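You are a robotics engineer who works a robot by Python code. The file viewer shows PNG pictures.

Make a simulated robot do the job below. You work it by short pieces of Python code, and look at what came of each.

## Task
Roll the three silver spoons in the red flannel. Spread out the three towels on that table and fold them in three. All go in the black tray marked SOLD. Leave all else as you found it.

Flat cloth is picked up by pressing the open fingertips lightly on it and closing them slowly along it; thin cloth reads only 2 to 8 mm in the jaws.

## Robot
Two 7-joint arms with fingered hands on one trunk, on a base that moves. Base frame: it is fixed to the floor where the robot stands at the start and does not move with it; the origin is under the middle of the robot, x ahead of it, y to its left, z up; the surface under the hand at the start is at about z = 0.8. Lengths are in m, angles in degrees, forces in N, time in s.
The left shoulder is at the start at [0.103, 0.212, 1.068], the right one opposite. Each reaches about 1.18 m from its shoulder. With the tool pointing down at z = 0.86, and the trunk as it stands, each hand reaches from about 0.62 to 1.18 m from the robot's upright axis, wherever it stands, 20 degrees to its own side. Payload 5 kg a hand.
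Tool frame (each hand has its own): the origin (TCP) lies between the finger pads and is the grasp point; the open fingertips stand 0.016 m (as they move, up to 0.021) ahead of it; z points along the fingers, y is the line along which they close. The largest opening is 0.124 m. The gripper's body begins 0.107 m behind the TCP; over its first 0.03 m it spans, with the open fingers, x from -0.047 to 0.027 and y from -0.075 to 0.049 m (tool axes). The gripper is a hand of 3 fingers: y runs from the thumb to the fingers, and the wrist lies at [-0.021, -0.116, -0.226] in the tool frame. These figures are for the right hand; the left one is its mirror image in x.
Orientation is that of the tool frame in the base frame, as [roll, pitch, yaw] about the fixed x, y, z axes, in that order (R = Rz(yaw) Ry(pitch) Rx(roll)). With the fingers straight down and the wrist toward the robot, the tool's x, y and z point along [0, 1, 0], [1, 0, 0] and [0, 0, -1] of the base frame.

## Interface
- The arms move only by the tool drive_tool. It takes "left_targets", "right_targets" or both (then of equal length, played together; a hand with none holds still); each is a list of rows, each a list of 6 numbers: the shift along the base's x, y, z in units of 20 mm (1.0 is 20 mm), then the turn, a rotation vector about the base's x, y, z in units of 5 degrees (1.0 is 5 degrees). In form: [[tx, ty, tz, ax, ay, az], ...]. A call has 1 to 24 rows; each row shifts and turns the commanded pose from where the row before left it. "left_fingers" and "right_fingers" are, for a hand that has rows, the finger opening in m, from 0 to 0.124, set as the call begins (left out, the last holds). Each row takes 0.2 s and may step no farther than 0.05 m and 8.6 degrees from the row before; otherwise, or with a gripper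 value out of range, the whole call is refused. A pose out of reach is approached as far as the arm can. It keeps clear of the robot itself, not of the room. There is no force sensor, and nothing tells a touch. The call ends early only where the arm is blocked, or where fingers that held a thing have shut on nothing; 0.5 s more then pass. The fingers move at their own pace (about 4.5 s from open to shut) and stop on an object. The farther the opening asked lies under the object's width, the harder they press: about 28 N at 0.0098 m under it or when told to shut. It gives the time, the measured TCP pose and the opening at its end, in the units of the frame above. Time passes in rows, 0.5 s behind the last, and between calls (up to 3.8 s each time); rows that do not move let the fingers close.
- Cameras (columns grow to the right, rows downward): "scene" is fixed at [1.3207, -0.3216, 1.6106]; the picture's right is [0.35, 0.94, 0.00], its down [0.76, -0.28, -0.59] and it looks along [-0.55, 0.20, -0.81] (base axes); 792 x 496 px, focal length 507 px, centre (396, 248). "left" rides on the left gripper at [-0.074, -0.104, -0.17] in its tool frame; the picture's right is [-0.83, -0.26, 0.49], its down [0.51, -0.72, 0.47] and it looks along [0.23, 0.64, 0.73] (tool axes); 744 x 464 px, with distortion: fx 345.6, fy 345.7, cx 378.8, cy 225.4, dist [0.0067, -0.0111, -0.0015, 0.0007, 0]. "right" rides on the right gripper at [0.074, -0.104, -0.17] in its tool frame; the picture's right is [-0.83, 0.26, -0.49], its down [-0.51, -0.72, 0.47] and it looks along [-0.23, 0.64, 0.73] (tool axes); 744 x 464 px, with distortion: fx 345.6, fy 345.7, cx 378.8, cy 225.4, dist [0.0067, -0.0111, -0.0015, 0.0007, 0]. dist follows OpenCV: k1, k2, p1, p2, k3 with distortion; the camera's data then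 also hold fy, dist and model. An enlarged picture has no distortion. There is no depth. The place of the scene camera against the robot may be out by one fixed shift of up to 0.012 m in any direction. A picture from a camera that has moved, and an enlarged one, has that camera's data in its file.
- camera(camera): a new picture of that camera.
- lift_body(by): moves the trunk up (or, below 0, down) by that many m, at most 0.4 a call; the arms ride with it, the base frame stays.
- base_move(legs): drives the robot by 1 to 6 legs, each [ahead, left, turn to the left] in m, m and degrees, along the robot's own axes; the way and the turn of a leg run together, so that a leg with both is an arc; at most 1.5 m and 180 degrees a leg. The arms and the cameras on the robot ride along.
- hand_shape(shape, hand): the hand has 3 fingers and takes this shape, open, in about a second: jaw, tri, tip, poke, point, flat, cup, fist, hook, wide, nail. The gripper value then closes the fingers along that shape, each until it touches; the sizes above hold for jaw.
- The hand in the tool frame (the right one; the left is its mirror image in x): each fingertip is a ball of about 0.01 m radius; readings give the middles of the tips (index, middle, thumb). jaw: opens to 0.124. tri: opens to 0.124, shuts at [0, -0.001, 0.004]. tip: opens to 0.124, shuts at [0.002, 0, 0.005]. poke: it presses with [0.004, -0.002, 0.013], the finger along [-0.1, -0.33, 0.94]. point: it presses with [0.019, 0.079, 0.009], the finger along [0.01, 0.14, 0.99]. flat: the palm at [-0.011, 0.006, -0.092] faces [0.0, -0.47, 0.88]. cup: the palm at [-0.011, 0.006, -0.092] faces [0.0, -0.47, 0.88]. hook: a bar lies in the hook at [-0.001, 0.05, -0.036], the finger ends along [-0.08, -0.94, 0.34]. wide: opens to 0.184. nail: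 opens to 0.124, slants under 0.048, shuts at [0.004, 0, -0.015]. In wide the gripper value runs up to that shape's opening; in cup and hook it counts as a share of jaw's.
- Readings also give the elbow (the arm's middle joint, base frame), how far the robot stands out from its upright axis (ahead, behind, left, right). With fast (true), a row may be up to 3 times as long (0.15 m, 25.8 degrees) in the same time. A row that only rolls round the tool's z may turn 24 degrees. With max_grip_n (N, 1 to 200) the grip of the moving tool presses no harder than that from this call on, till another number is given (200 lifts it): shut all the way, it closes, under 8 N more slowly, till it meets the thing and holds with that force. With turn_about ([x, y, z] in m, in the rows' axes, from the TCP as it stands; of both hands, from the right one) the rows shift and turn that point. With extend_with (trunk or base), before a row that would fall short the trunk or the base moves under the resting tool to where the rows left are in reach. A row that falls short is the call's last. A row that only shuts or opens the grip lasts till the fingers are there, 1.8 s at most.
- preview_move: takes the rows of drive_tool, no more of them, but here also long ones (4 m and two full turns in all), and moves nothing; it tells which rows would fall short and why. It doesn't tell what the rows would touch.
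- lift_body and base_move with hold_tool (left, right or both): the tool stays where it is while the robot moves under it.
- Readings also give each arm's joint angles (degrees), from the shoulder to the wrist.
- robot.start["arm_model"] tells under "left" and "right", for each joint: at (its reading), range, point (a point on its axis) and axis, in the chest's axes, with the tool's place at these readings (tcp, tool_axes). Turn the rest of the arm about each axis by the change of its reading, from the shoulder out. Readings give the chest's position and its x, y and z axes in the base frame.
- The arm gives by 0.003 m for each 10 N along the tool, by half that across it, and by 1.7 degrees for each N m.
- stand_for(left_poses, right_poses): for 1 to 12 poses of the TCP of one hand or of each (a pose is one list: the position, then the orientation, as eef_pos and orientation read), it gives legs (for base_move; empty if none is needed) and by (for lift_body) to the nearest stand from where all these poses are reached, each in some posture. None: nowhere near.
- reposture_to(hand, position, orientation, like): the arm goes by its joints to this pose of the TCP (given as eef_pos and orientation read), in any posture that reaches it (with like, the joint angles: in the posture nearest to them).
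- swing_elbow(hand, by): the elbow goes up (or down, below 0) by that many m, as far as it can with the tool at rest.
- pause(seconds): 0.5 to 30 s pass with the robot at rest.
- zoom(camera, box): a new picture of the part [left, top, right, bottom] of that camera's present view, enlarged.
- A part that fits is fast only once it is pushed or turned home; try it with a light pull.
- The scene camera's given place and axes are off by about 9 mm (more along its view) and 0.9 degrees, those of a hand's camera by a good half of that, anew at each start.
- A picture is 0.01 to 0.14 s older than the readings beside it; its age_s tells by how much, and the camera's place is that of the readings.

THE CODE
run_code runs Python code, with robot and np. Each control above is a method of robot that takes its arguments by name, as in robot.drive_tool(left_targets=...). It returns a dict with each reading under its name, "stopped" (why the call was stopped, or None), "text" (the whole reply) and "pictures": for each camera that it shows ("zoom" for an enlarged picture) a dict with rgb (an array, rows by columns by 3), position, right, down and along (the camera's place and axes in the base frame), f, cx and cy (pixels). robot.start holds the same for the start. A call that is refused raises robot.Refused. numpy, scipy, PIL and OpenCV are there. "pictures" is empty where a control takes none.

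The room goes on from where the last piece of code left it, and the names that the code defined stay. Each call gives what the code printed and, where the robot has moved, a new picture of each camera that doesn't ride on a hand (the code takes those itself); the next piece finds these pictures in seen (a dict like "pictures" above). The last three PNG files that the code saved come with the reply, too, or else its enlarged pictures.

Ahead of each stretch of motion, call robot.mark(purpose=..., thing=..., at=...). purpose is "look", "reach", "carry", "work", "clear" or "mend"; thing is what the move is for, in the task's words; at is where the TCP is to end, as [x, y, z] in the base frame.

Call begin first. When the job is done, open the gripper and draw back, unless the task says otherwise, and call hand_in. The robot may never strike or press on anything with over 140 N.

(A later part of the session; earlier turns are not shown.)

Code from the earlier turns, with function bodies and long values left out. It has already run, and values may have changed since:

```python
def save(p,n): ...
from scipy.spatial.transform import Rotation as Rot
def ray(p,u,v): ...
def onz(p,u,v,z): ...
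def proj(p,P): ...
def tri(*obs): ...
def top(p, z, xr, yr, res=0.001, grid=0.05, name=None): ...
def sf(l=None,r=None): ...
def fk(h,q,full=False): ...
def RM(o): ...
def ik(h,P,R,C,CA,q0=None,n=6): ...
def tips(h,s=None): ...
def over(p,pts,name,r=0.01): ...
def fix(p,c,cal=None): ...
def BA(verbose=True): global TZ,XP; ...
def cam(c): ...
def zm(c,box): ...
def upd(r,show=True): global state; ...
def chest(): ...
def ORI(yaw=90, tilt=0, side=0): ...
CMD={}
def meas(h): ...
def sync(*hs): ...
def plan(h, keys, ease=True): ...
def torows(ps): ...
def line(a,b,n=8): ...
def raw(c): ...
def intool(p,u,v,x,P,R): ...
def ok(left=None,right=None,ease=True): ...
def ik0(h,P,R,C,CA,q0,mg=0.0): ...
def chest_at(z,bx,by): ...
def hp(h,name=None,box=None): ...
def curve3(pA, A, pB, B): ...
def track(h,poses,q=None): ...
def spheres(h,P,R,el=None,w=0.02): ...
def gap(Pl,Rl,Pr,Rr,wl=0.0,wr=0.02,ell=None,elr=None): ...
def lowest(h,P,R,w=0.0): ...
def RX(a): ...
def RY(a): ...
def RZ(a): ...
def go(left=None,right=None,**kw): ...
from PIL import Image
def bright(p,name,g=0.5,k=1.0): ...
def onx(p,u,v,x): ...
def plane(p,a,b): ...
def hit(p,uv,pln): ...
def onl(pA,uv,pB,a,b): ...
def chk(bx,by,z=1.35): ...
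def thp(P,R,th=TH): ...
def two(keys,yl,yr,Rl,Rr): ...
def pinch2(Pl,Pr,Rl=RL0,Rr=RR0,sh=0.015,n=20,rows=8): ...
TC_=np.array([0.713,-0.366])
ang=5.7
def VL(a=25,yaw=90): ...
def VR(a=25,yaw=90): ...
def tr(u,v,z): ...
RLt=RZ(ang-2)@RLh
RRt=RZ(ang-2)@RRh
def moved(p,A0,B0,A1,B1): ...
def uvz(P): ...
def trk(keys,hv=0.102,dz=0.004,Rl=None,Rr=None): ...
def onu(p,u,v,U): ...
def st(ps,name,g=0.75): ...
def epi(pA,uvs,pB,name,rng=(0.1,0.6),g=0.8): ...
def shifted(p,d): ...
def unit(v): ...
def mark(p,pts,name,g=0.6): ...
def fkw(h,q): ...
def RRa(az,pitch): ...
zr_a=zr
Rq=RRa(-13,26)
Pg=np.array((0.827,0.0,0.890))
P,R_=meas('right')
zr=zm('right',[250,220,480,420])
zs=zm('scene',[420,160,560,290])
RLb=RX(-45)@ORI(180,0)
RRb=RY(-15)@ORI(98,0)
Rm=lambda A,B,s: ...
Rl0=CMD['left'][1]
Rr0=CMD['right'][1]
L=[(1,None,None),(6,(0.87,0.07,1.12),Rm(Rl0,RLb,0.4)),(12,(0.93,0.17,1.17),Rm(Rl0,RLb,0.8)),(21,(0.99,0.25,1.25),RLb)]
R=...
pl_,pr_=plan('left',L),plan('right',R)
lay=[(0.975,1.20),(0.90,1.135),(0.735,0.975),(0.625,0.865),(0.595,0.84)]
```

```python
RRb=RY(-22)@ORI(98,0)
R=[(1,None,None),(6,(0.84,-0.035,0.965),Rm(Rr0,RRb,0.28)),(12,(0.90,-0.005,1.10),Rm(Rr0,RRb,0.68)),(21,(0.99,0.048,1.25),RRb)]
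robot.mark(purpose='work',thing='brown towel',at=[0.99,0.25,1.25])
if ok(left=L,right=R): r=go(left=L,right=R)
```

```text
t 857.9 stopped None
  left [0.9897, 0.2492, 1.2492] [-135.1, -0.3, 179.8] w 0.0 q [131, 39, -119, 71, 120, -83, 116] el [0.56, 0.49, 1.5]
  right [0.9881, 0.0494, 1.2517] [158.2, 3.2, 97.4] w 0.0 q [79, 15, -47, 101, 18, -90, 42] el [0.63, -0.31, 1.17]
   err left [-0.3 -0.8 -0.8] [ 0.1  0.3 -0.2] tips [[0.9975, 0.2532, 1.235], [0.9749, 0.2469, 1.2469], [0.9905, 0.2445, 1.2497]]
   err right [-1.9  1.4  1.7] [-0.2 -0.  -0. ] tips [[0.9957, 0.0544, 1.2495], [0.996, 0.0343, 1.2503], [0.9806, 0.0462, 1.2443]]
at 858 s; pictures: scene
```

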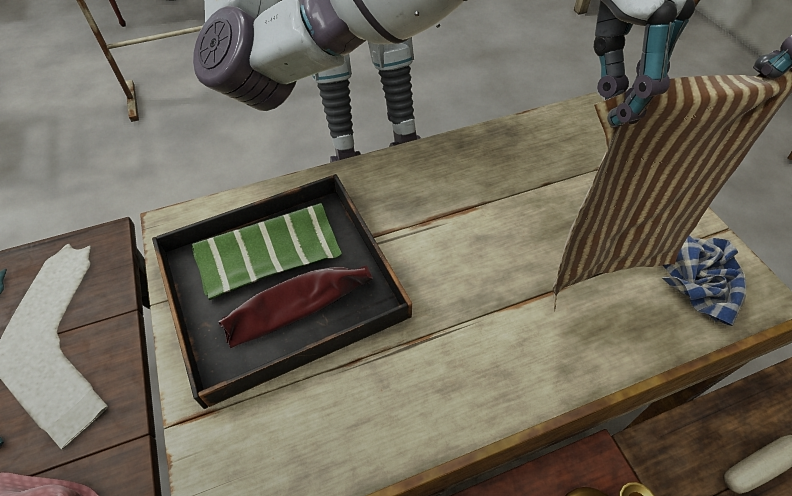

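```python
zs=zm('scene',[480,0,792,330]); pr=cam('right'); pl=cam('left'); bright(zs,'a.png',0.8); bright(pr,'b.png',0.7); bright(pl,'c.png',0.8)
```

```text
at 859 s; pictures: a.png, b.png, c.png
```

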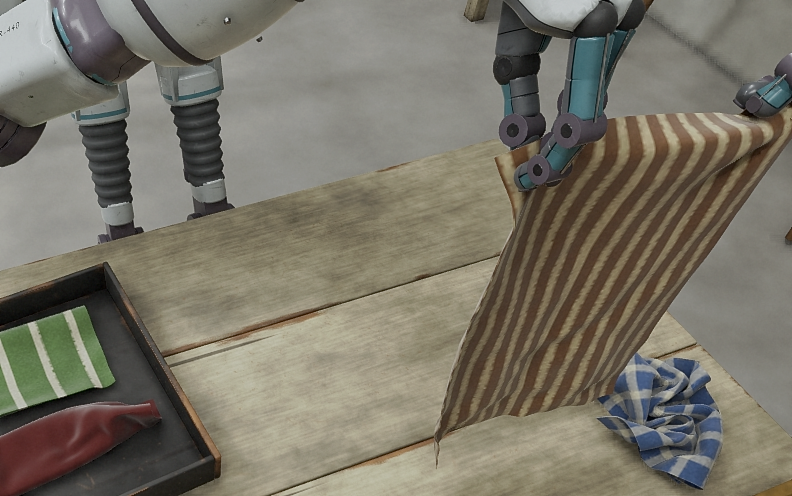

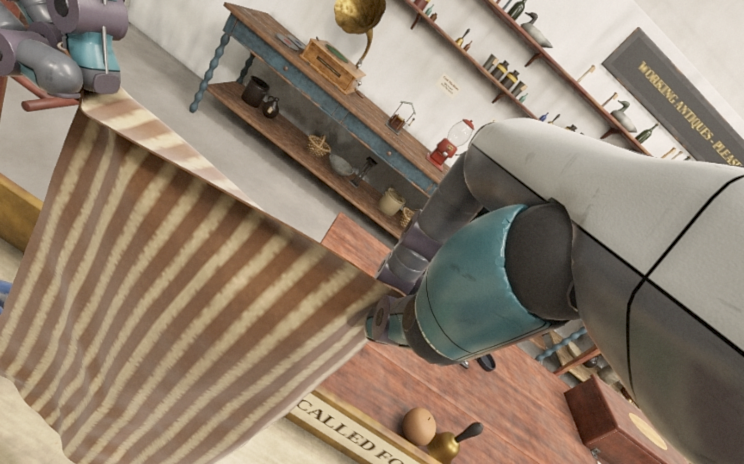

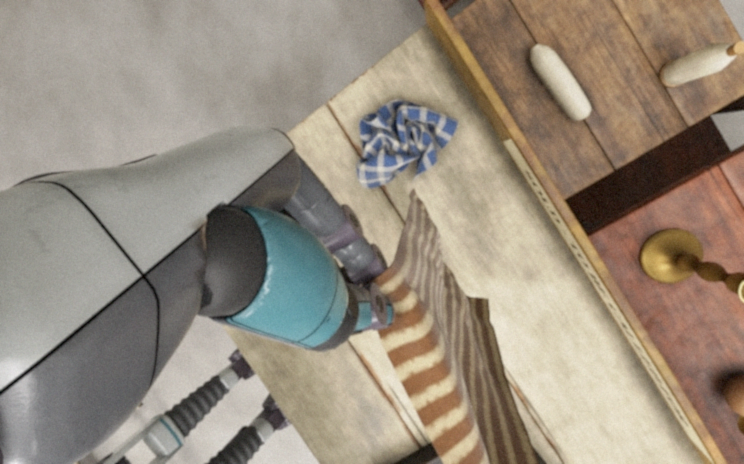

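```python
print(tri((pl,414,190),(zs,612,396)), tri((pl,470,297),(zs,520,416)), tri((pl,489,298),(zs,520,416)))
print(onx(zs,437,467,1.03),onx(zs,437,467,1.0))
ylb,yrb=0.25,0.045
lay=[(3,0.985,1.205),(7,0.91,1.14),(14,0.745,0.98),(20,0.635,0.872),(23,0.605,0.846)]
L=[(n,(x,ylb,z+0.003),RLb) for n,x,z in lay]; R=[(n,(x,yrb,z-(0.008 if n>19 else 0)),RRb) for n,x,z in lay]
print(ok(left=L,right=R))
```

```text
(array([1.0086, 0.289 , 0.8686]), [0.0007, 0.0007]) (array([1.0162, 0.1199, 0.9464]), [0.0137, 0.0137]) (array([1.0319, 0.1096, 0.9628]), [0.0055, 0.0055])
[1.03  0.043 0.889] [1.    0.081 0.814]
True
at 860 s; pictures: scene
```

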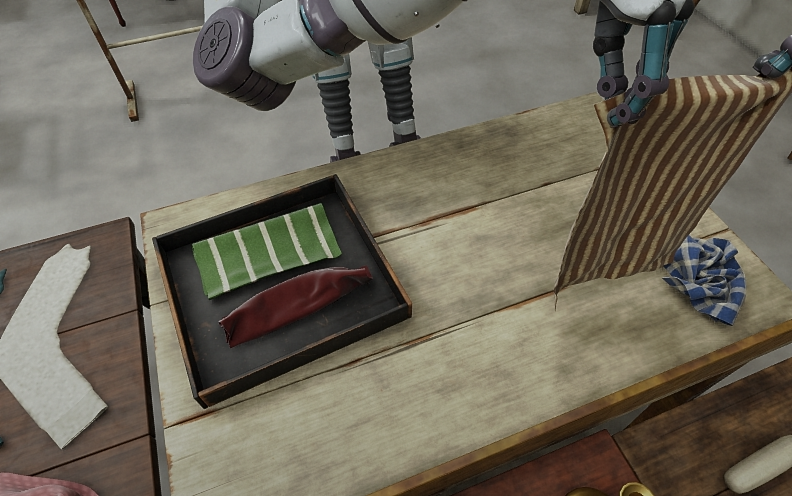

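```python
ylb,yrb=0.237,0.03
lay=[(3,0.975,1.195),(7,0.905,1.125),(14,0.745,0.968),(20,0.635,0.868),(23,0.605,0.846)]
L=[(n,(x,ylb,z+0.001),RLb) for n,x,z in lay]; R=[(n,(x,yrb,z-(0.008 if n>19 else 0)),RRb) for n,x,z in lay]
robot.mark(purpose='work',thing='brown towel',at=[0.605,ylb,0.846])
if ok(left=L,right=R): r=go(left=L,right=R)
zs=zm('scene',[400,60,740,340]); bright(zs,'a.png',0.8); pl=cam('left'); pr=cam('right'); st([pl,pr],'b.png')
```

```text
t 865.2 stopped None
  left [0.6047, 0.2363, 0.8465] [-135.0, -0.2, 180.0] w 0.0 q [98, 70, -121, 128, 67, -56, 153] el [0.4, 0.65, 1.3]
  right [0.6036, 0.0306, 0.8402] [158.1, 3.2, 97.4] w 0.0 q [32, 33, -75, 131, -31, -85, 69] el [0.34, -0.44, 0.95]
   err left [-0.3 -0.7 -0.5] [-0.   0.2 -0. ] tips [[0.6126, 0.2403, 0.8323], [0.5899, 0.2339, 0.8441], [0.6055, 0.2316, 0.847]]
   err right [-1.4  0.6  2.2] [-0.2 -0.1 -0. ] tips [[0.6112, 0.0356, 0.838], [0.6115, 0.0155, 0.8388], [0.5961, 0.0274, 0.8328]]
at 865 s; pictures: scene, a.png, b.png
```

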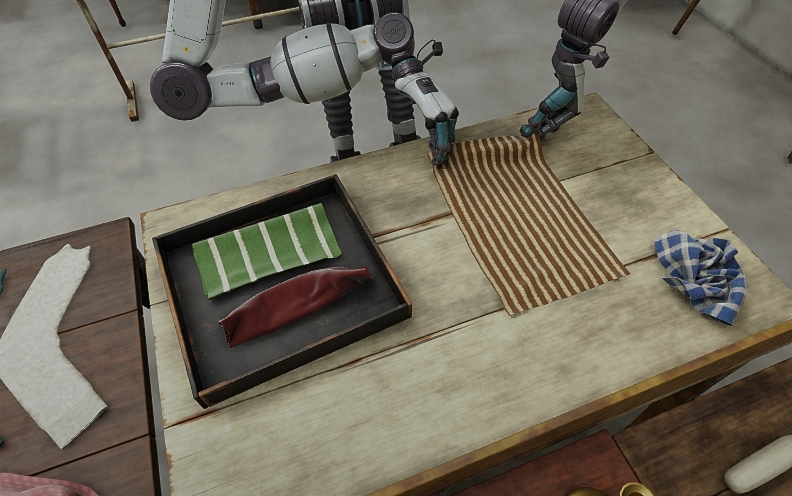

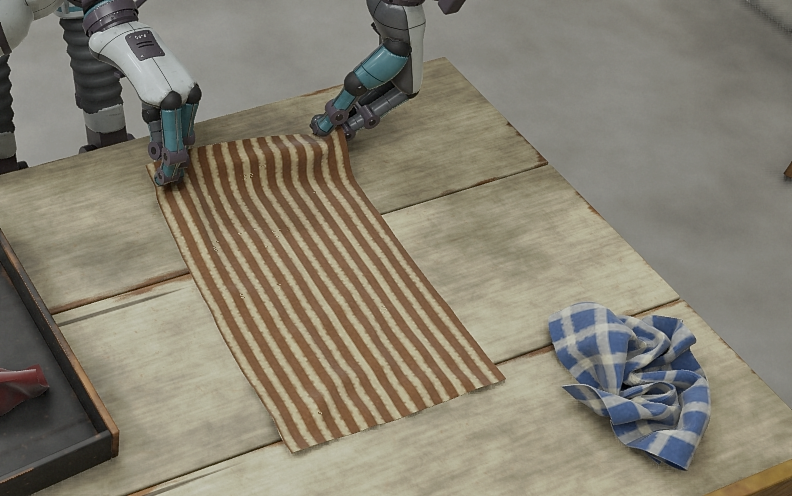

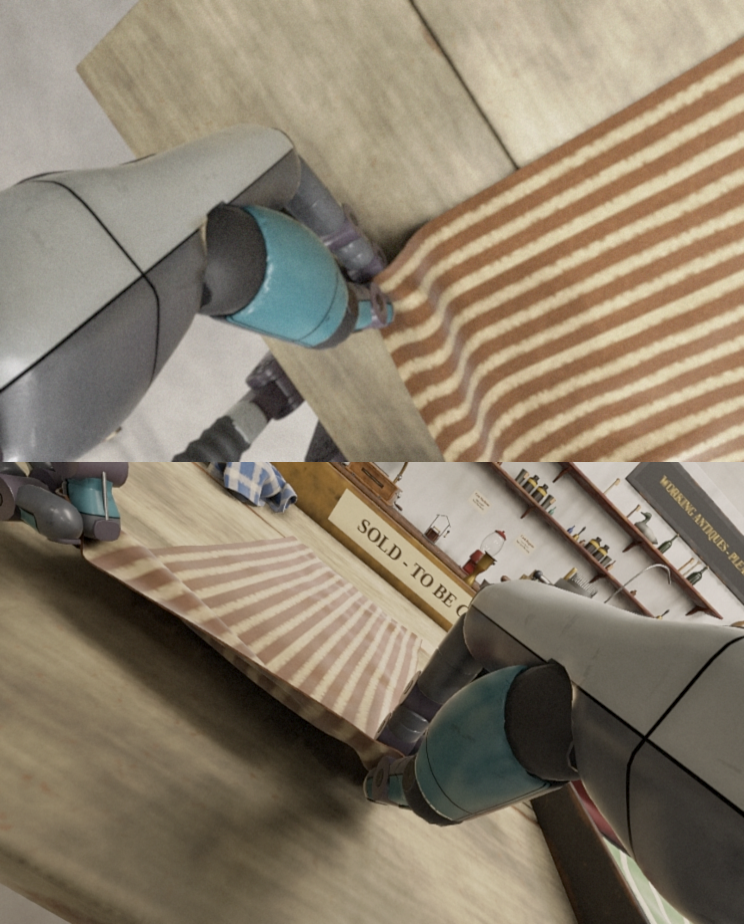

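```python
L=[(3,(0.578,0.239,0.843),RLb)]; R=[(3,(0.578,0.028,0.829),RRb)]
if ok(left=L,right=R): r=go(left=L,right=R)
robot.mark(purpose='clear',thing='brown towel',at=[0.62,0.31,0.93])
L=[(2,(0.576,0.243,0.846),RLb),(6,(0.565,0.285,0.852),RLb),(12,(0.60,0.30,0.93),RX(-28)@ORI(145,0))]
R=[(2,(0.574,0.026,0.829),RRb),(6,(0.548,-0.012,0.838),RRb),(12,(0.60,-0.02,0.93),RY(-12)@ORI(99,0))]
if ok(left=L,right=R): r=go(left=L,right=R,lf=0.035,rf=0.04)
zs=zm('scene',[400,60,740,340]); bright(zs,'a.png',0.8); top(zs,0.804,(0.5,1.05),(-0.08,0.36),0.0008,name='b.png')
```

```text
t 866.3 stopped None
  left [0.5775, 0.2379, 0.8423] [-135.0, -0.2, 180.0] w 0.0 q [96, 72, -121, 130, 64, -56, 155] el [0.38, 0.66, 1.3]
  right [0.5765, 0.0288, 0.8311] [158.1, 3.2, 97.4] w 0.0 q [30, 33, -77, 132, -34, -85, 70] el [0.32, -0.44, 0.94]
   err left [-0.5 -1.1 -0.7] [-0.   0.2 -0. ] tips [[0.5854, 0.2419, 0.8281], [0.5627, 0.2355, 0.8399], [0.5783, 0.2332, 0.8428]]
   err right [-1.5  0.8  2.1] [-0.2 -0.1 -0. ] tips [[0.5841, 0.0338, 0.8289], [0.5844, 0.0137, 0.8297], [0.569, 0.0256, 0.8237]]
t 869.2 stopped None
  left [0.5997, 0.2995, 0.9298] [-156.6, 15.5, 148.2] w 0.0356 q [105, 82, -121, 141, 44, -66, 131] el [0.3, 0.68, 1.33]
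  right [0.5988, -0.0192, 0.9325] [168.0, 2.0, 98.6] w 0.0381 q [38, 37, -66, 144, -8, -96, 62] el [0.38, -0.47, 0.98]
   err left [-0.3 -0.5 -0.2] [ 0.2  0.  -0. ] tips [[0.6214, 0.3124, 0.9183], [0.602, 0.3248, 0.9113], [0.5834, 0.2773, 0.9369]]
   err right [-1.2  0.8  2.5] [-0.1 -0.2 -0.2] tips [[0.6274, -0.0065, 0.9331], [0.6296, -0.0301, 0.9339], [0.5692, -0.0243, 0.9222]]
at 869 s; pictures: scene, a.png, b.png
```

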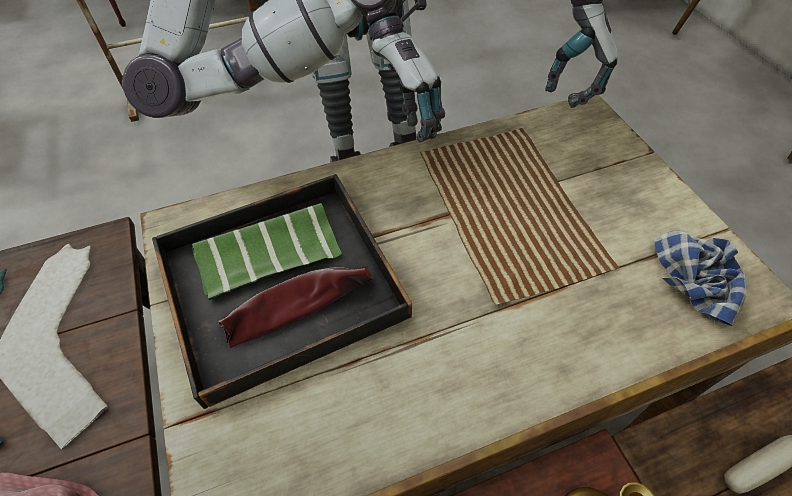

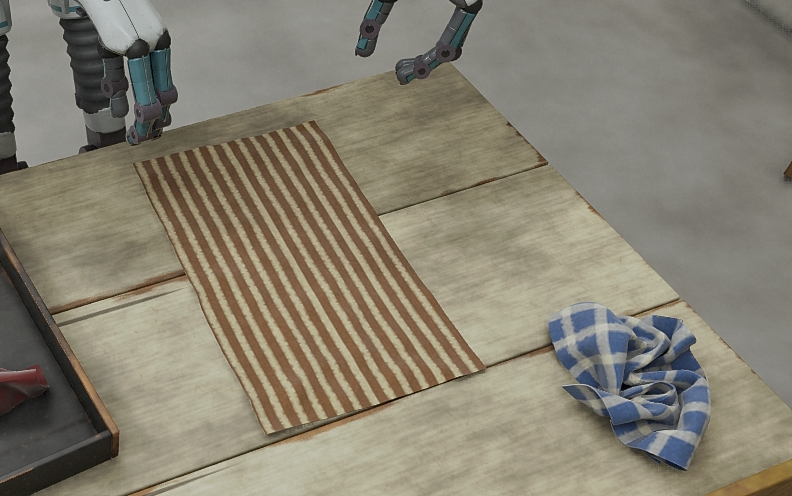

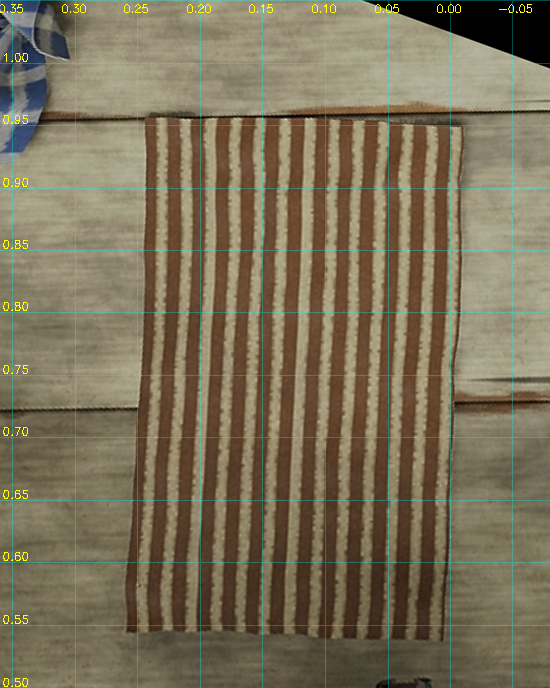

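```python
def eul(R): return Rot.from_matrix(R).as_euler('xyz',degrees=True).round(1)
print(eul(RLt),eul(RRt),eul(ORI(84,1)),eul(ORI(100,-1.5)),ang,TC_)
cor={k:onz(zs,*uv,0.804) for k,uv in dict(FL=(486,368),FR=(267,434),NL=(315,121),NR=(134,163)).items()}
for k,v in cor.items(): print(k,v.round(4))
print(onz(zs,420,262,0.804),onz(zs,212,328,0.804))
z2=zm('scene',[430,170,580,330]); bright(z2,'a.png',0.8)
```

```text
[-180.     0.    87.7] [180.    0.  103.7] [-179.    0.   84.] [178.5   0.  100. ] 5.7 [ 0.713 -0.366]
FL [0.9565 0.2442 0.804 ]
FR [ 0.9493 -0.0087  0.804 ]
NL [0.5471 0.2598 0.804 ]
NR [0.5383 0.0079 0.804 ]
[0.80508689 0.25804115 0.804     ] [ 0.80904321 -0.00616708  0.804     ]
at 869 s; pictures: a.png
```

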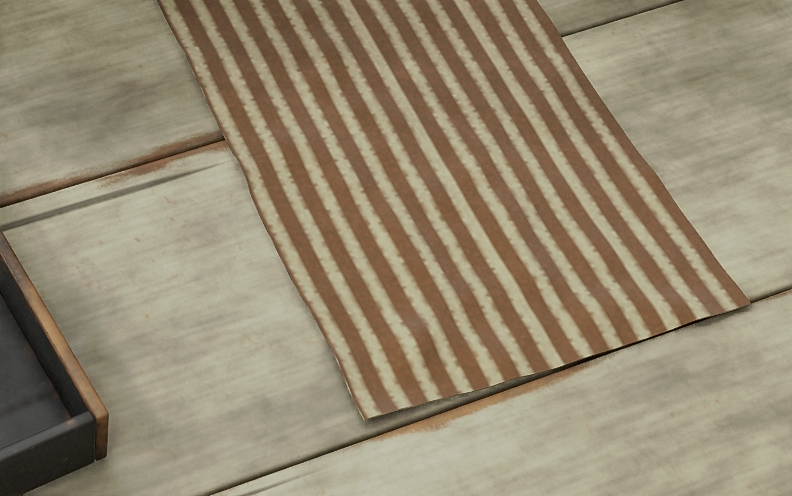

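```python
RLp=ORI(82,1.0); RRp=ORI(98,-1.0)
Plp=np.array((0.8325,0.222,0.8148)); Prp=np.array((0.8265,0.016,0.8187))
robot.mark(purpose='reach',thing='brown towel',at=Plp.tolist())
L=[(8,(0.75,0.25,0.92),RX(-8)@ORI(102,0)),(14,Plp+[0,0,0.028],RLp)]
R=[(8,(0.75,0.0,0.92),RY(-6)@ORI(98,0)),(14,Prp+[0,0,0.026],RRp)]
if ok(left=L,right=R): r=go(left=L,right=R,lf=0.065,rf=0.065)
pl=cam('left'); pr=cam('right')
a=top(pl,0.804,(0.70,1.0),(0.10,0.34),0.0005); b=top(pr,0.804,(0.70,1.0),(-0.10,0.14),0.0005); Image.fromarray(np.hstack([a,b])).save('a.png')
```

```text
t 872.6 stopped None
  left [0.8319, 0.2218, 0.8423] [-179.2, -0.2, 82.1] w 0.0629 q [102, 52, -123, 109, 32, -44, 83] el [0.52, 0.57, 1.31]
  right [0.8246, 0.0165, 0.8468] [179.0, 0.1, 98.1] w 0.064 q [50, 26, -58, 107, 15, -79, 52] el [0.48, -0.39, 1.0]
   err left [-0.6 -0.2 -0.5] [ 0.2 -0.2  0.1] tips [[0.872, 0.2081, 0.8366], [0.876, 0.2316, 0.8363], [0.789, 0.228, 0.8396]]
   err right [-1.9  0.5  2.1] [-0.1 -0.   0.1] tips [[0.865, 0.0311, 0.842], [0.8683, 0.0069, 0.8428], [0.7822, 0.0101, 0.8419]]
at 873 s; pictures: scene, a.png
```

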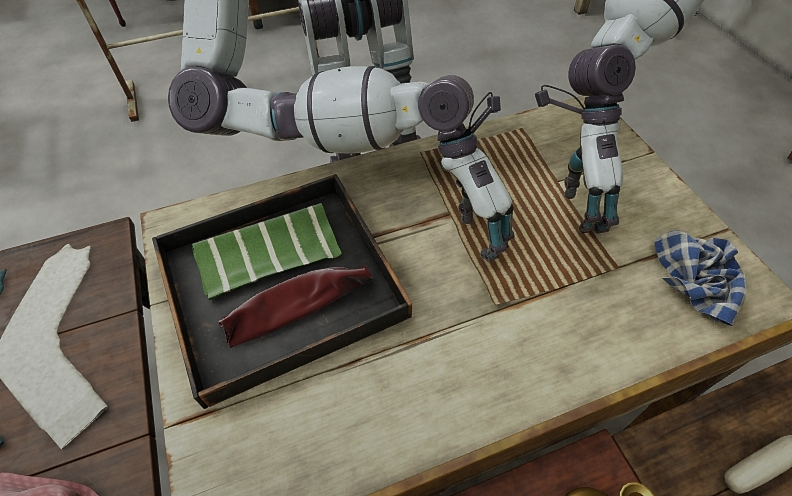

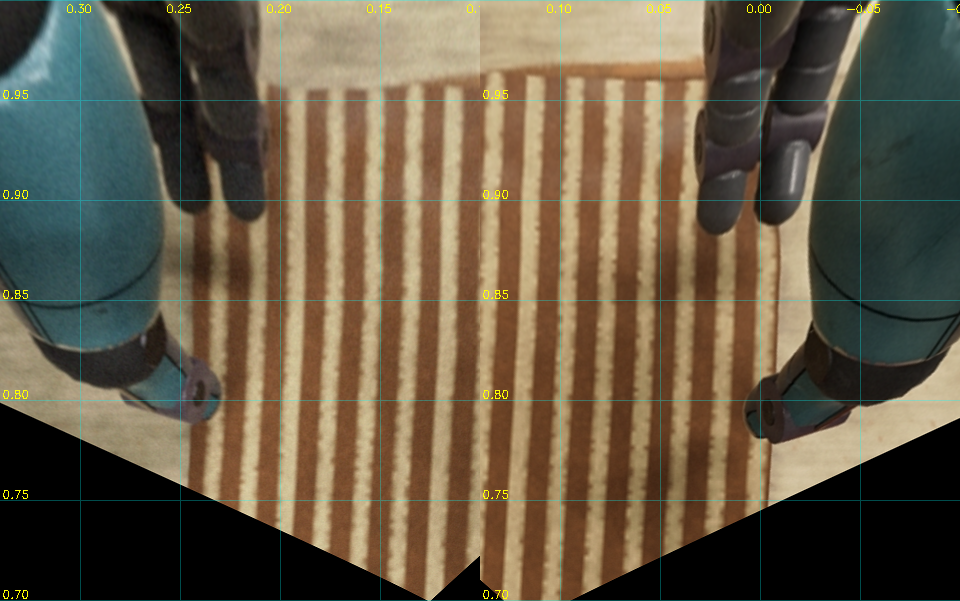

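```python
RLp=ORI(82,0.4); RRp=ORI(98,-1.3)
Plp=np.array((0.8325,0.221,0.8148)); Prp=np.array((0.829,0.0155,0.8187))
r=go(left=[(4,Plp,RLp)],right=[(4,Prp,RRp)])
r=go(left=[(3,None,None)],right=[(3,None,None)],lf=0.0,rf=0.0,max_grip_n=20)
zs=zm('scene',[400,60,740,340]); bright(zs,'a.png',0.8); top(zs,0.804,(0.5,1.05),(-0.08,0.36),0.0008,name='b.png')
```

```text
t 873.9 stopped None
  left [0.832, 0.2207, 0.8156] [-179.7, -0.1, 82.2] w 0.0634 q [99, 51, -122, 107, 28, -44, 85] el [0.52, 0.57, 1.29]
  right [0.8271, 0.0159, 0.8214] [178.6, 0.4, 98.1] w 0.064 q [50, 26, -59, 104, 13, -76, 53] el [0.47, -0.39, 0.99]
   err left [-0.5 -0.3  0.8] [ 0.1 -0.1  0.2] tips [[0.8722, 0.207, 0.8103], [0.8761, 0.2305, 0.8099], [0.7891, 0.2268, 0.8125]]
   err right [-1.9  0.4  2.7] [-0.4 -0.2  0.1] tips [[0.8676, 0.0305, 0.8169], [0.8708, 0.0063, 0.8177], [0.7847, 0.0095, 0.8162]]
t 879.4 stopped None
  left [0.8321, 0.2208, 0.8164] [-179.7, -0.1, 82.2] w 0.0 q [99, 51, -122, 107, 28, -44, 85] el [0.52, 0.57, 1.29]
  right [0.8271, 0.0158, 0.8213] [178.6, 0.4, 98.1] w 0.0 q [50, 26, -59, 104, 13, -76, 53] el [0.47, -0.39, 0.99]
   err left [-0.4 -0.2  1.6] [ 0.1 -0.1  0.2] tips [[0.8359, 0.2151, 0.8117], [0.8388, 0.2344, 0.8118], [0.8196, 0.224, 0.8123]]
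   err right [-1.9  0.3  2.6] [-0.4 -0.2  0.1] tips [[0.8289, 0.0224, 0.816], [0.83, 0.001, 0.8173], [0.8191, 0.0131, 0.8165]]
at 880 s; pictures: scene, a.png, b.png
```

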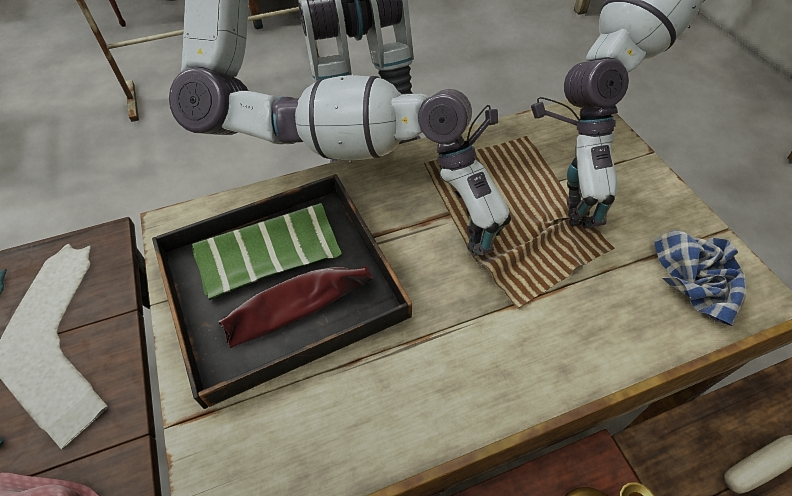

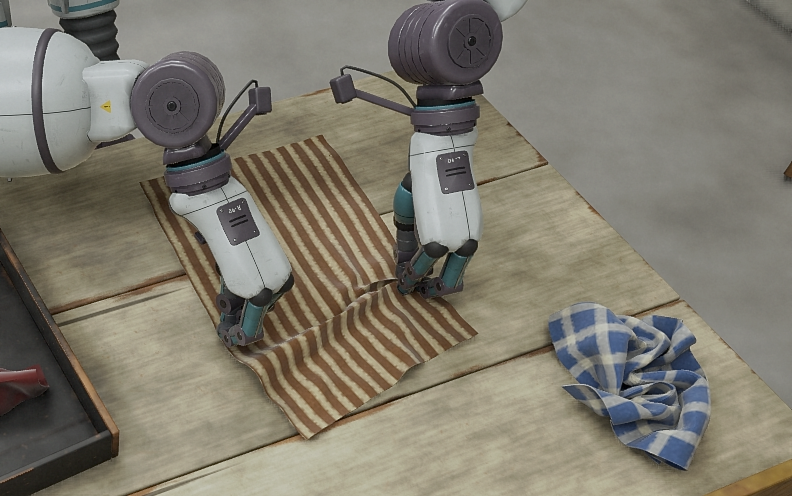

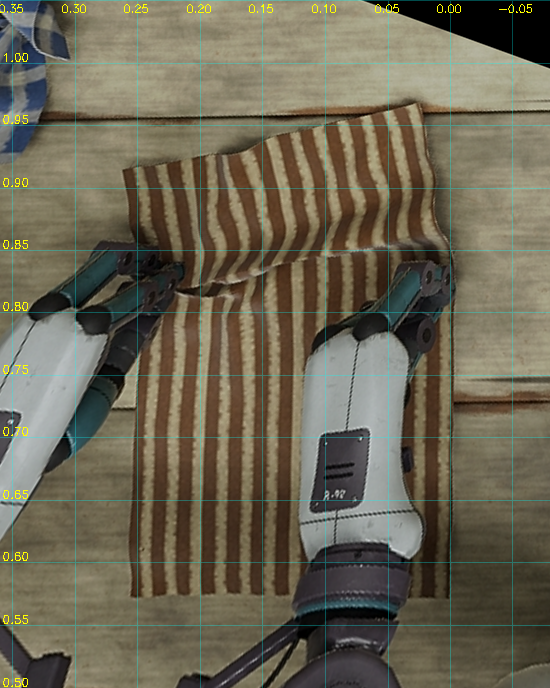

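```python
zr=zm('right',[230,170,520,420]); zl=zm('left',[240,170,530,420]); z2=zm('scene',[450,200,540,300]); bright(zr,'a.png',0.6); bright(zl,'b.png',0.6); bright(z2,'c.png',0.7)
```

```text
at 882 s; pictures: a.png, b.png, c.png
```

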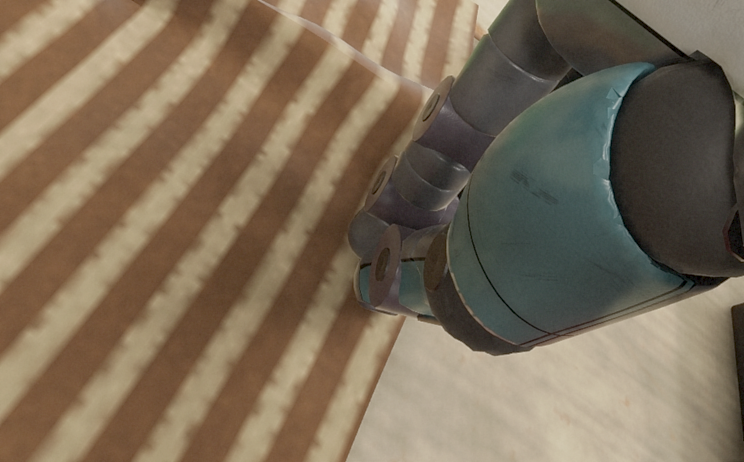

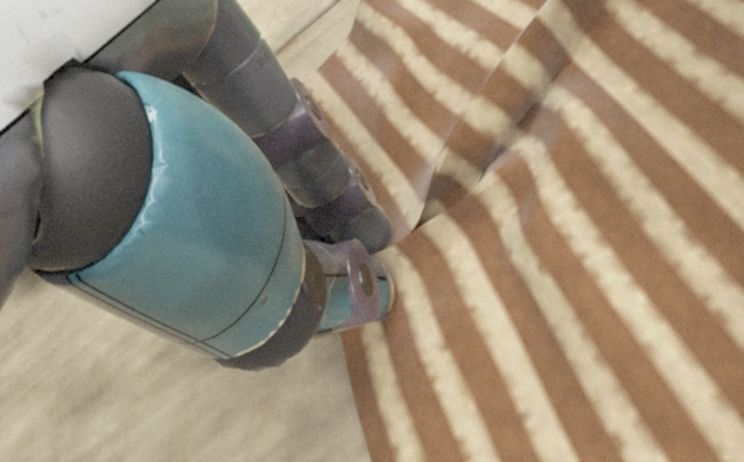

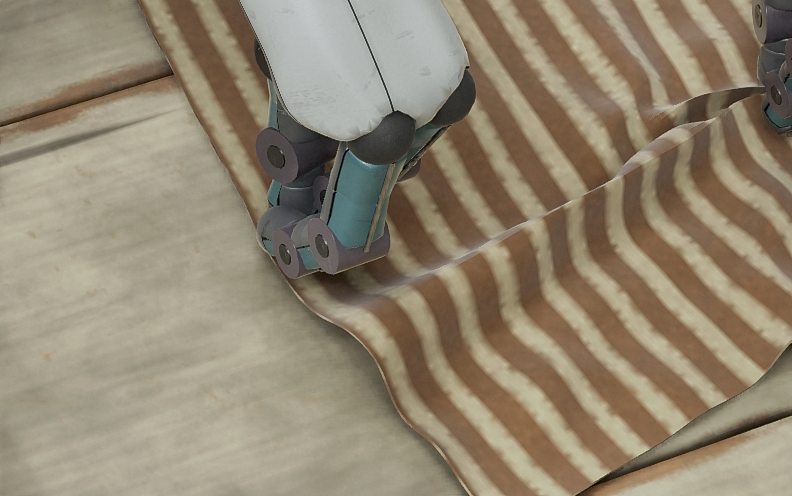

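```python
RRp=ORI(98,-0.2)
robot.mark(purpose='mend',thing='brown towel',at=[0.855,0.019,0.8168])
r=go(right=[(3,(0.833,0.016,0.848),RRp),(8,(0.855,0.020,0.852),RRp),(12,(0.855,0.020,0.842),RRp)],rf=0.062)
zr=zm('right',[200,100,520,420]); z2=zm('scene',[450,200,560,320]); bright(z2,'b.png',0.7); top(zr,0.804,(0.75,1.0),(-0.08,0.14),0.0005,name='a.png')
```

```text
t 884.4 stopped None
  left [0.8322, 0.2209, 0.8164] [-179.7, -0.1, 82.2] w 0.0 q [99, 51, -122, 107, 28, -44, 85] el [0.53, 0.57, 1.29]
  right [0.8533, 0.0203, 0.844] [179.7, 0.2, 98.1] w 0.0592 q [53, 24, -58, 102, 16, -78, 51] el [0.49, -0.38, 1.0]
   err right [-1.7  0.3  2. ] [-0.2 -0.1  0.1] tips [[0.8921, 0.0348, 0.8396], [0.8947, 0.0108, 0.8392], [0.8119, 0.014, 0.841]]
at 884 s; pictures: scene, b.png, a.png
```

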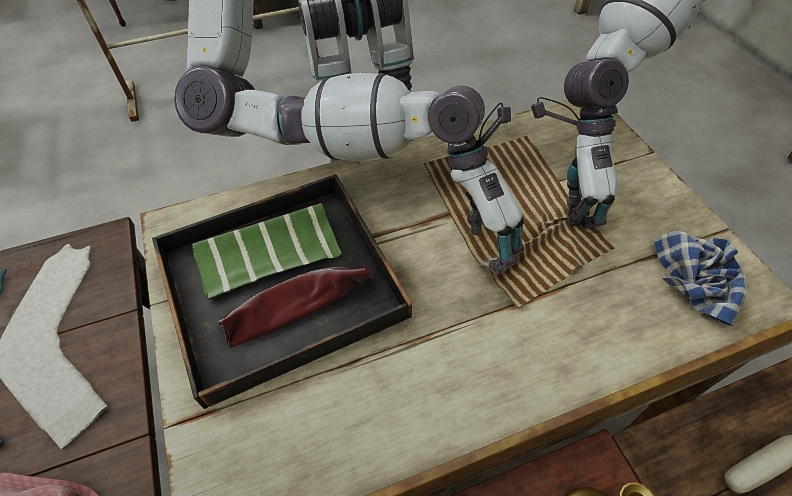

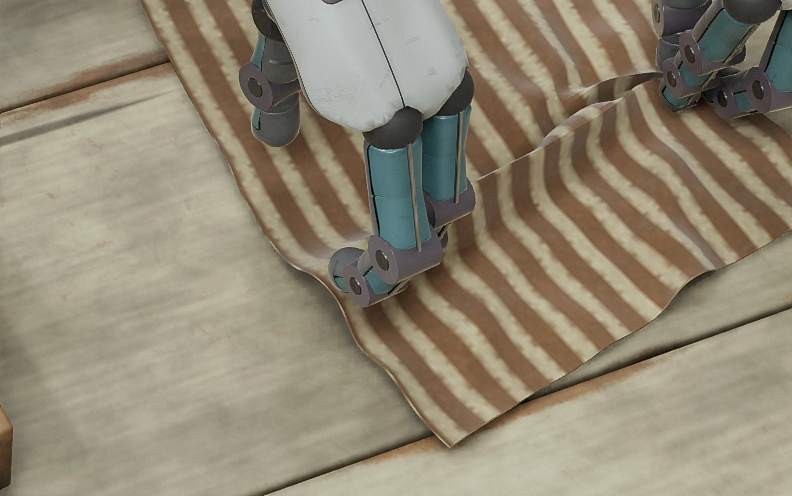

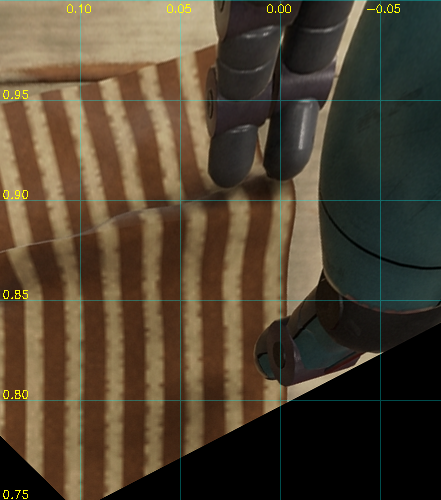

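```python
Prp=np.array((0.856,0.023,0.8166))
r=go(right=[(4,Prp,RRp)])
r=go(right=[(8,(0.846,0.021,0.8166),RRp),(12,(0.831,0.018,0.8172),RRp)],rf=0.0,max_grip_n=20)
zs=zm('scene',[400,60,740,340]); top(zs,0.804,(0.5,1.05),(-0.08,0.36),0.0008,name='b.png'); zr=zm('right',[230,170,520,420]); bright(zr,'a.png',0.6)
```

```text
t 885.5 stopped None
  left [0.8321, 0.2209, 0.8165] [-179.7, -0.1, 82.2] w 0.0 q [99, 51, -122, 107, 28, -44, 85] el [0.52, 0.56, 1.29]
  right [0.8551, 0.0233, 0.8207] [179.6, 0.2, 98.1] w 0.059 q [52, 24, -58, 100, 15, -75, 51] el [0.49, -0.37, 1.0]
   err right [-0.9  0.3  4.1] [-0.2 -0.2  0.1] tips [[0.8939, 0.0378, 0.8164], [0.8965, 0.0138, 0.8159], [0.8137, 0.017, 0.8176]]
t 891.0 stopped None
  left [0.8321, 0.2209, 0.8165] [-179.7, -0.1, 82.2] w 0.0 q [99, 51, -122, 107, 28, -44, 85] el [0.52, 0.57, 1.29]
  right [0.8301, 0.0197, 0.8224] [179.5, 0.1, 98.2] w 0.0 q [50, 25, -58, 104, 14, -77, 52] el [0.47, -0.38, 0.99]
   err right [-0.9  1.7  5.2] [-0.1 -0.3  0.2] tips [[0.8354, 0.0241, 0.8161], [0.8362, 0.0054, 0.819], [0.8187, 0.0161, 0.8183]]
at 891 s; pictures: scene, b.png, a.png
```

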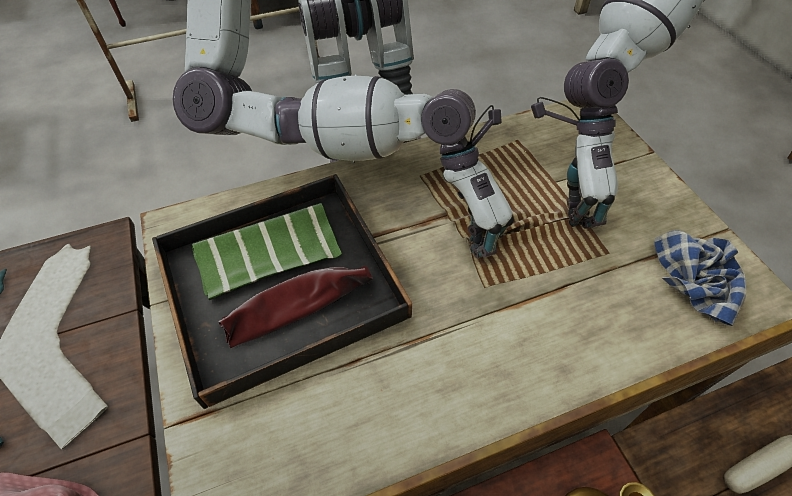

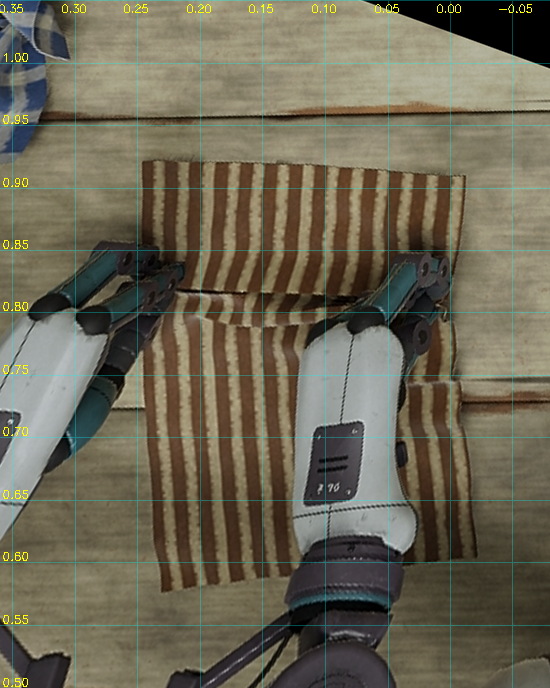

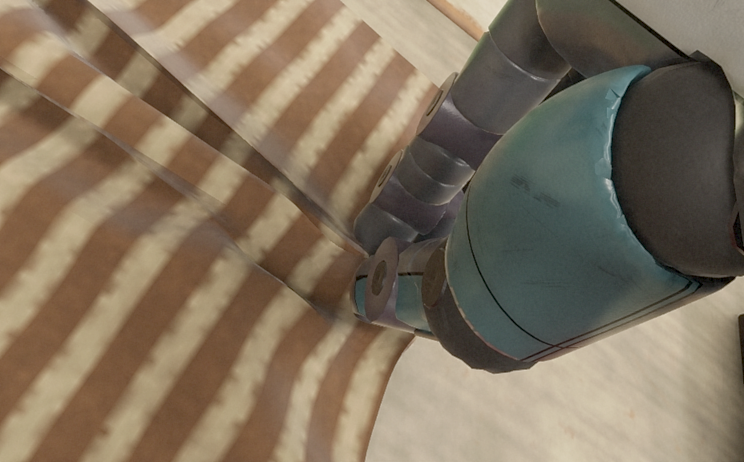

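```python
RLp=ORI(82,0); RRp=ORI(98,0)
robot.mark(purpose='work',thing='brown towel',at=[0.80,0.16,1.14])
L=[(3,(0.831,0.221,0.86),RLp),(8,(0.80,0.21,1.02),RLp),(13,(0.79,0.15,1.14),RZ(1)@RLp)]
R=[(3,(0.829,0.018,0.862),RRp),(8,(0.798,0.006,1.02),RRp),(13,(0.792,-0.055,1.139),RZ(1)@RRp)]
track('right',[(np.array(P),R_) for n,P,R_ in R])
if ok(left=L,right=R): r=go(left=L,right=R)
```

```text
right [0.829 0.018 0.862] 0.0 [ 52  25 -57 107  16 -81  51] [ 0.48 -0.39  1.  ]
right [0.798 0.006 1.02 ] 0.0 [ 59  26 -51 119  26 -98  52] [ 0.53 -0.39  1.05]
right [ 0.792 -0.055  1.139] 0.0 [  66   30  -42  124   38 -107   49] [ 0.55 -0.43  1.1 ]
t 894.2 stopped None
  left [0.7897, 0.1486, 1.1392] [179.9, -0.1, 83.1] w 0.0 q [129, 53, -115, 127, 61, -64, 76] el [0.5, 0.58, 1.46]
  right [0.7908, -0.055, 1.1411] [-179.9, -0.1, 99.0] w 0.0 q [69, 32, -45, 124, 41, -105, 51] el [0.55, -0.44, 1.12]
   err left [-0.3 -1.4 -0.8] [ 0.1 -0.1  0.1] tips [[0.7937, 0.143, 1.1345], [0.7962, 0.1623, 1.1346], [0.7772, 0.1516, 1.135]]
   err right [-1.2 -0.   2.1] [0.1 0.1 0. ] tips [[0.796, -0.0505, 1.1348], [0.7976, -0.0697, 1.1374], [0.7794, -0.0587, 1.1371]]
at 894 s; pictures: scene
```

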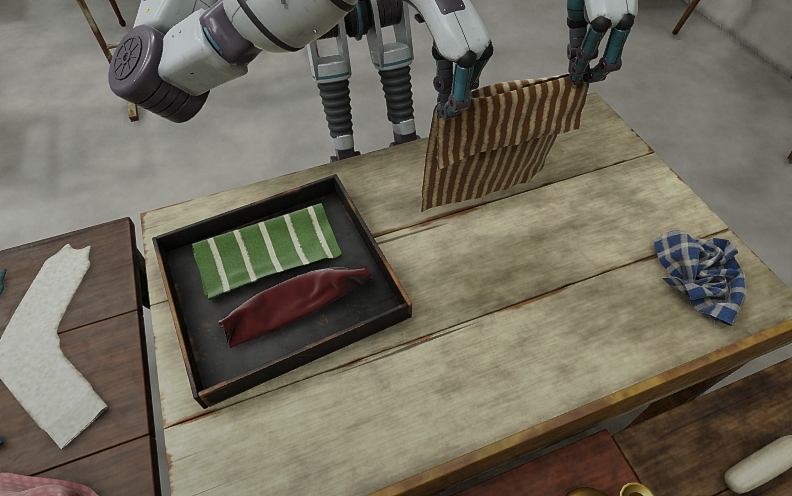

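```python
zs=zm('scene',[380,20,660,300]); pr=cam('right'); pl=cam('left'); bright(zs,'a.png',0.8); st([pl,pr],'b.png')
```

```text
at 895 s; pictures: a.png, b.png
```

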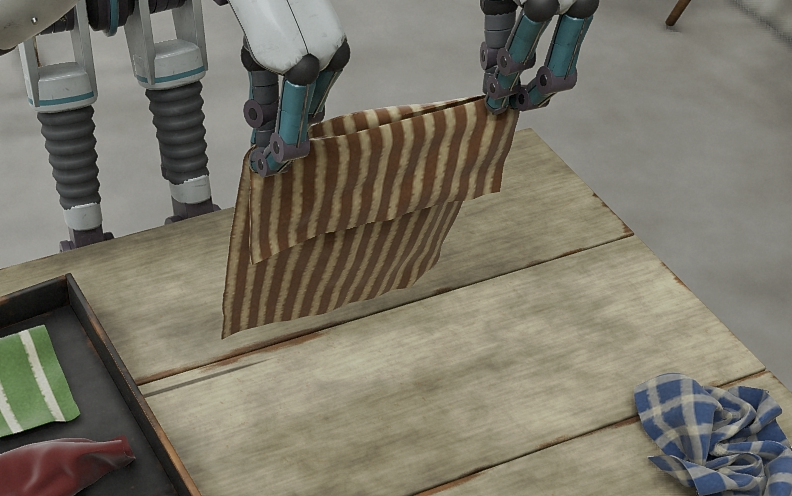

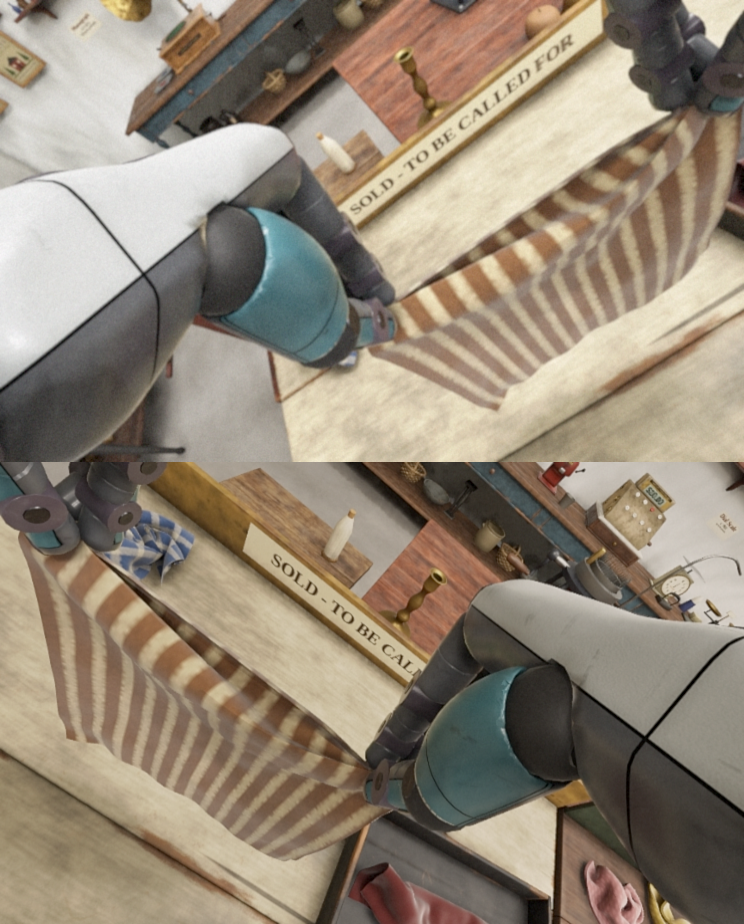

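```python
z2=zm('scene',[420,50,600,170]); bright(z2,'a.png',0.7)
zl=zm('left',[350,80,744,420]); bright(zl,'b.png',0.7)
for uv,x in [((254,263),0.815),((500,191),0.815),((222,339),0.785),((436,262),0.785)]: print(uv,onx(zs,*uv,x))
print(tri((pl,498,411),(pr,68,278))); print(tri((zs,222,339),(pr,283,398)))
```

```text
(254, 263) [ 0.815 -0.076  1.043]
(500, 191) [0.815 0.164 1.051]
(222, 339) [ 0.785 -0.09   0.913]
(436, 262) [0.785 0.144 0.939]
(array([0.7514, 0.1568, 0.9043]), [0.0009, 0.0009])
(array([ 0.771 , -0.0819,  0.8939]), [0.0015, 0.0015])
at 896 s; pictures: a.png, b.png
```

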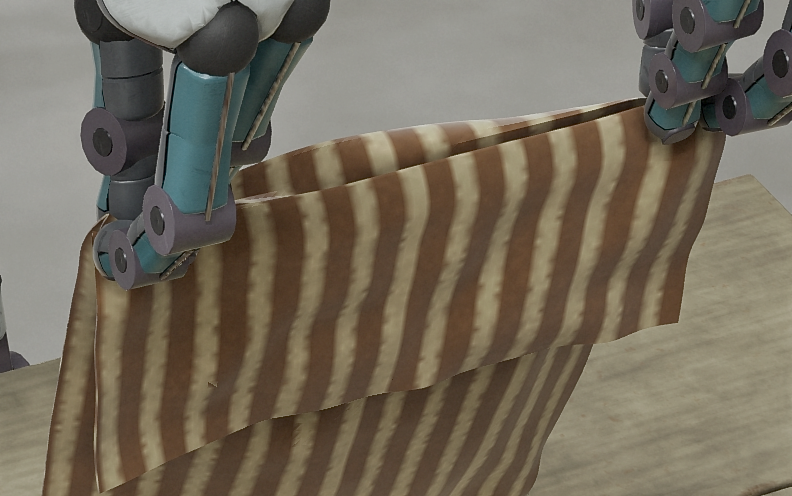

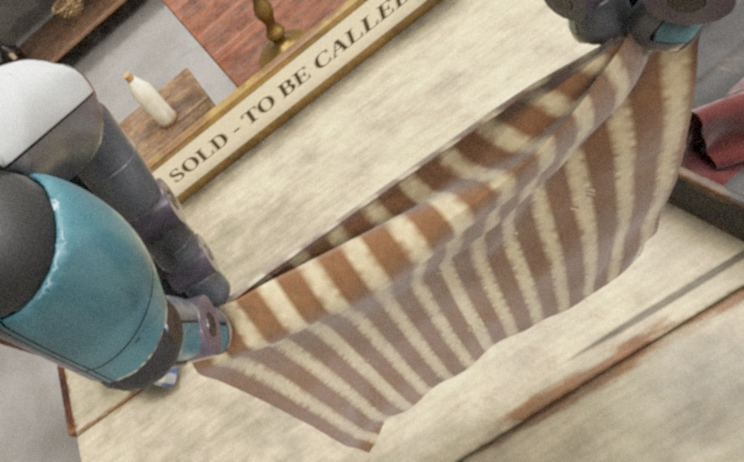

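```python
RLp=ORI(82,0.2); RRp=ORI(98,-0.2)
path=[(5,0.70,1.075),(8,0.715,1.025),(14,0.84,0.935),(17,0.885,0.908),(21,0.855,0.862),(24,0.85,0.832)]
yl,yr=0.185,-0.018
L=[(n,(x,yl-(0.015 if n==5 else 0),z),RLp) for n,x,z in path]; R=[(n,(x-0.002,yr-(0.015 if n==5 else 0),z+0.001),RRp) for n,x,z in path]
# ease the right wrist while high and near
L=[(n,P,RY(-14 if n<=8 else (-5 if n==14 else 0))@R_) for n,P,R_ in L]; R=[(n,P,RY(-14 if n<=8 else (-5 if n==14 else 0))@R_) for n,P,R_ in R]
track('right',[(np.array(P),R_) for n,P,R_ in R]); print(ok(left=L,right=R))
```

```text
right [ 0.698 -0.033  1.076] 0.0 [  61   37  -59  142   16 -102   63] [ 0.5  -0.47  1.08]
right [ 0.713 -0.018  1.026] 0.0 [ 58  36 -63 138  11 -97  64] [ 0.49 -0.47  1.06]
right [ 0.838 -0.018  0.936] 0.0 [ 60  33 -61 114  20 -82  57] [ 0.51 -0.44  1.06]
right [ 0.883 -0.018  0.909] 0.0 [ 62  30 -60 103  26 -78  52] [ 0.53 -0.42  1.06]
right [ 0.853 -0.018  0.863] 0.0 [ 58  31 -62 105  22 -76  54] [ 0.5  -0.43  1.04]
right [ 0.848 -0.018  0.833] 0.0 [ 56  31 -63 104  20 -74  55] [ 0.49 -0.43  1.03]
PREVIEW left hand would fall short: row 5 (row 5: joint 4 at its end (1 is at the shoulder); short by 0.018 m and 1.0 degrees; another posture of the arm reaches the last pose; with extend_with the robot looks for a place from which the rows are in reach)
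left fingertips at the last pose, as now bent (base frame): [[0.854, 0.179, 0.826], [0.857, 0.199, 0.826], [0.837, 0.188, 0.827]]
right fingertips at the last pose, as now bent (base frame): [[0.852, -0.012, 0.829], [0.854, -0.032, 0.831], [0.835, -0.021, 0.831]]
False
at 896 s; pictures: scene
```

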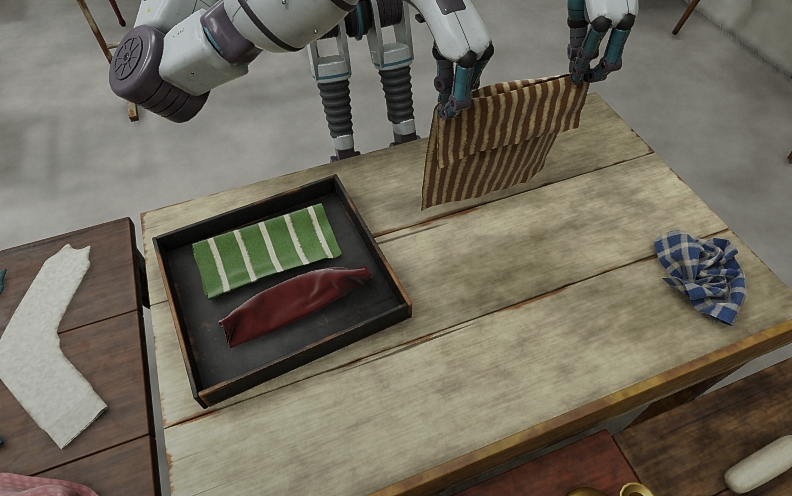

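```python
path=[(3,0.775,1.07),(6,0.795,1.02),(12,0.905,0.935),(15,0.94,0.908),(19,0.91,0.862),(22,0.905,0.832)]
yl,yr=0.16,-0.043
L=[(n,(x,yl-(0.006 if n==3 else 0),z),RLp) for n,x,z in path]; R=[(n,(x-0.002,yr-(0.006 if n==3 else 0),z+0.001),RRp) for n,x,z in path]
L=[(n,P,RY(-5 if n<=6 else 0)@R_) for n,P,R_ in L]; R=[(n,P,RY(-5 if n<=6 else 0)@R_) for n,P,R_ in R]
robot.mark(purpose='mend',thing='brown towel',at=[0.905,yl,0.832])
if ok(left=L,right=R): r=go(left=L,right=R)
zs=zm('scene',[400,110,700,360]); bright(zs,'a.png',0.8); pl=cam('left'); pr=cam('right'); st([pl,pr],'b.png')
```

```text
t 900.8 stopped None
  left [0.9042, 0.1592, 0.8317] [-180.0, -0.2, 82.1] w 0.0 q [100, 41, -120, 98, 36, -43, 83] el [0.58, 0.5, 1.3]
  right [0.9019, -0.0426, 0.8352] [179.5, 0.1, 97.8] w 0.0 q [54, 28, -56, 97, 21, -71, 47] el [0.5, -0.41, 1.02]
   err left [-0.8 -0.8 -0.3] [ 0.2 -0.2  0.1] tips [[0.9081, 0.1535, 0.827], [0.9109, 0.1728, 0.8272], [0.8917, 0.1625, 0.8275]]
   err right [-1.1  0.4  2.2] [-0.1 -0.3 -0.2] tips [[0.9072, -0.0382, 0.8289], [0.9084, -0.0575, 0.8316], [0.8905, -0.0461, 0.8311]]
at 901 s; pictures: scene, a.png, b.png
```

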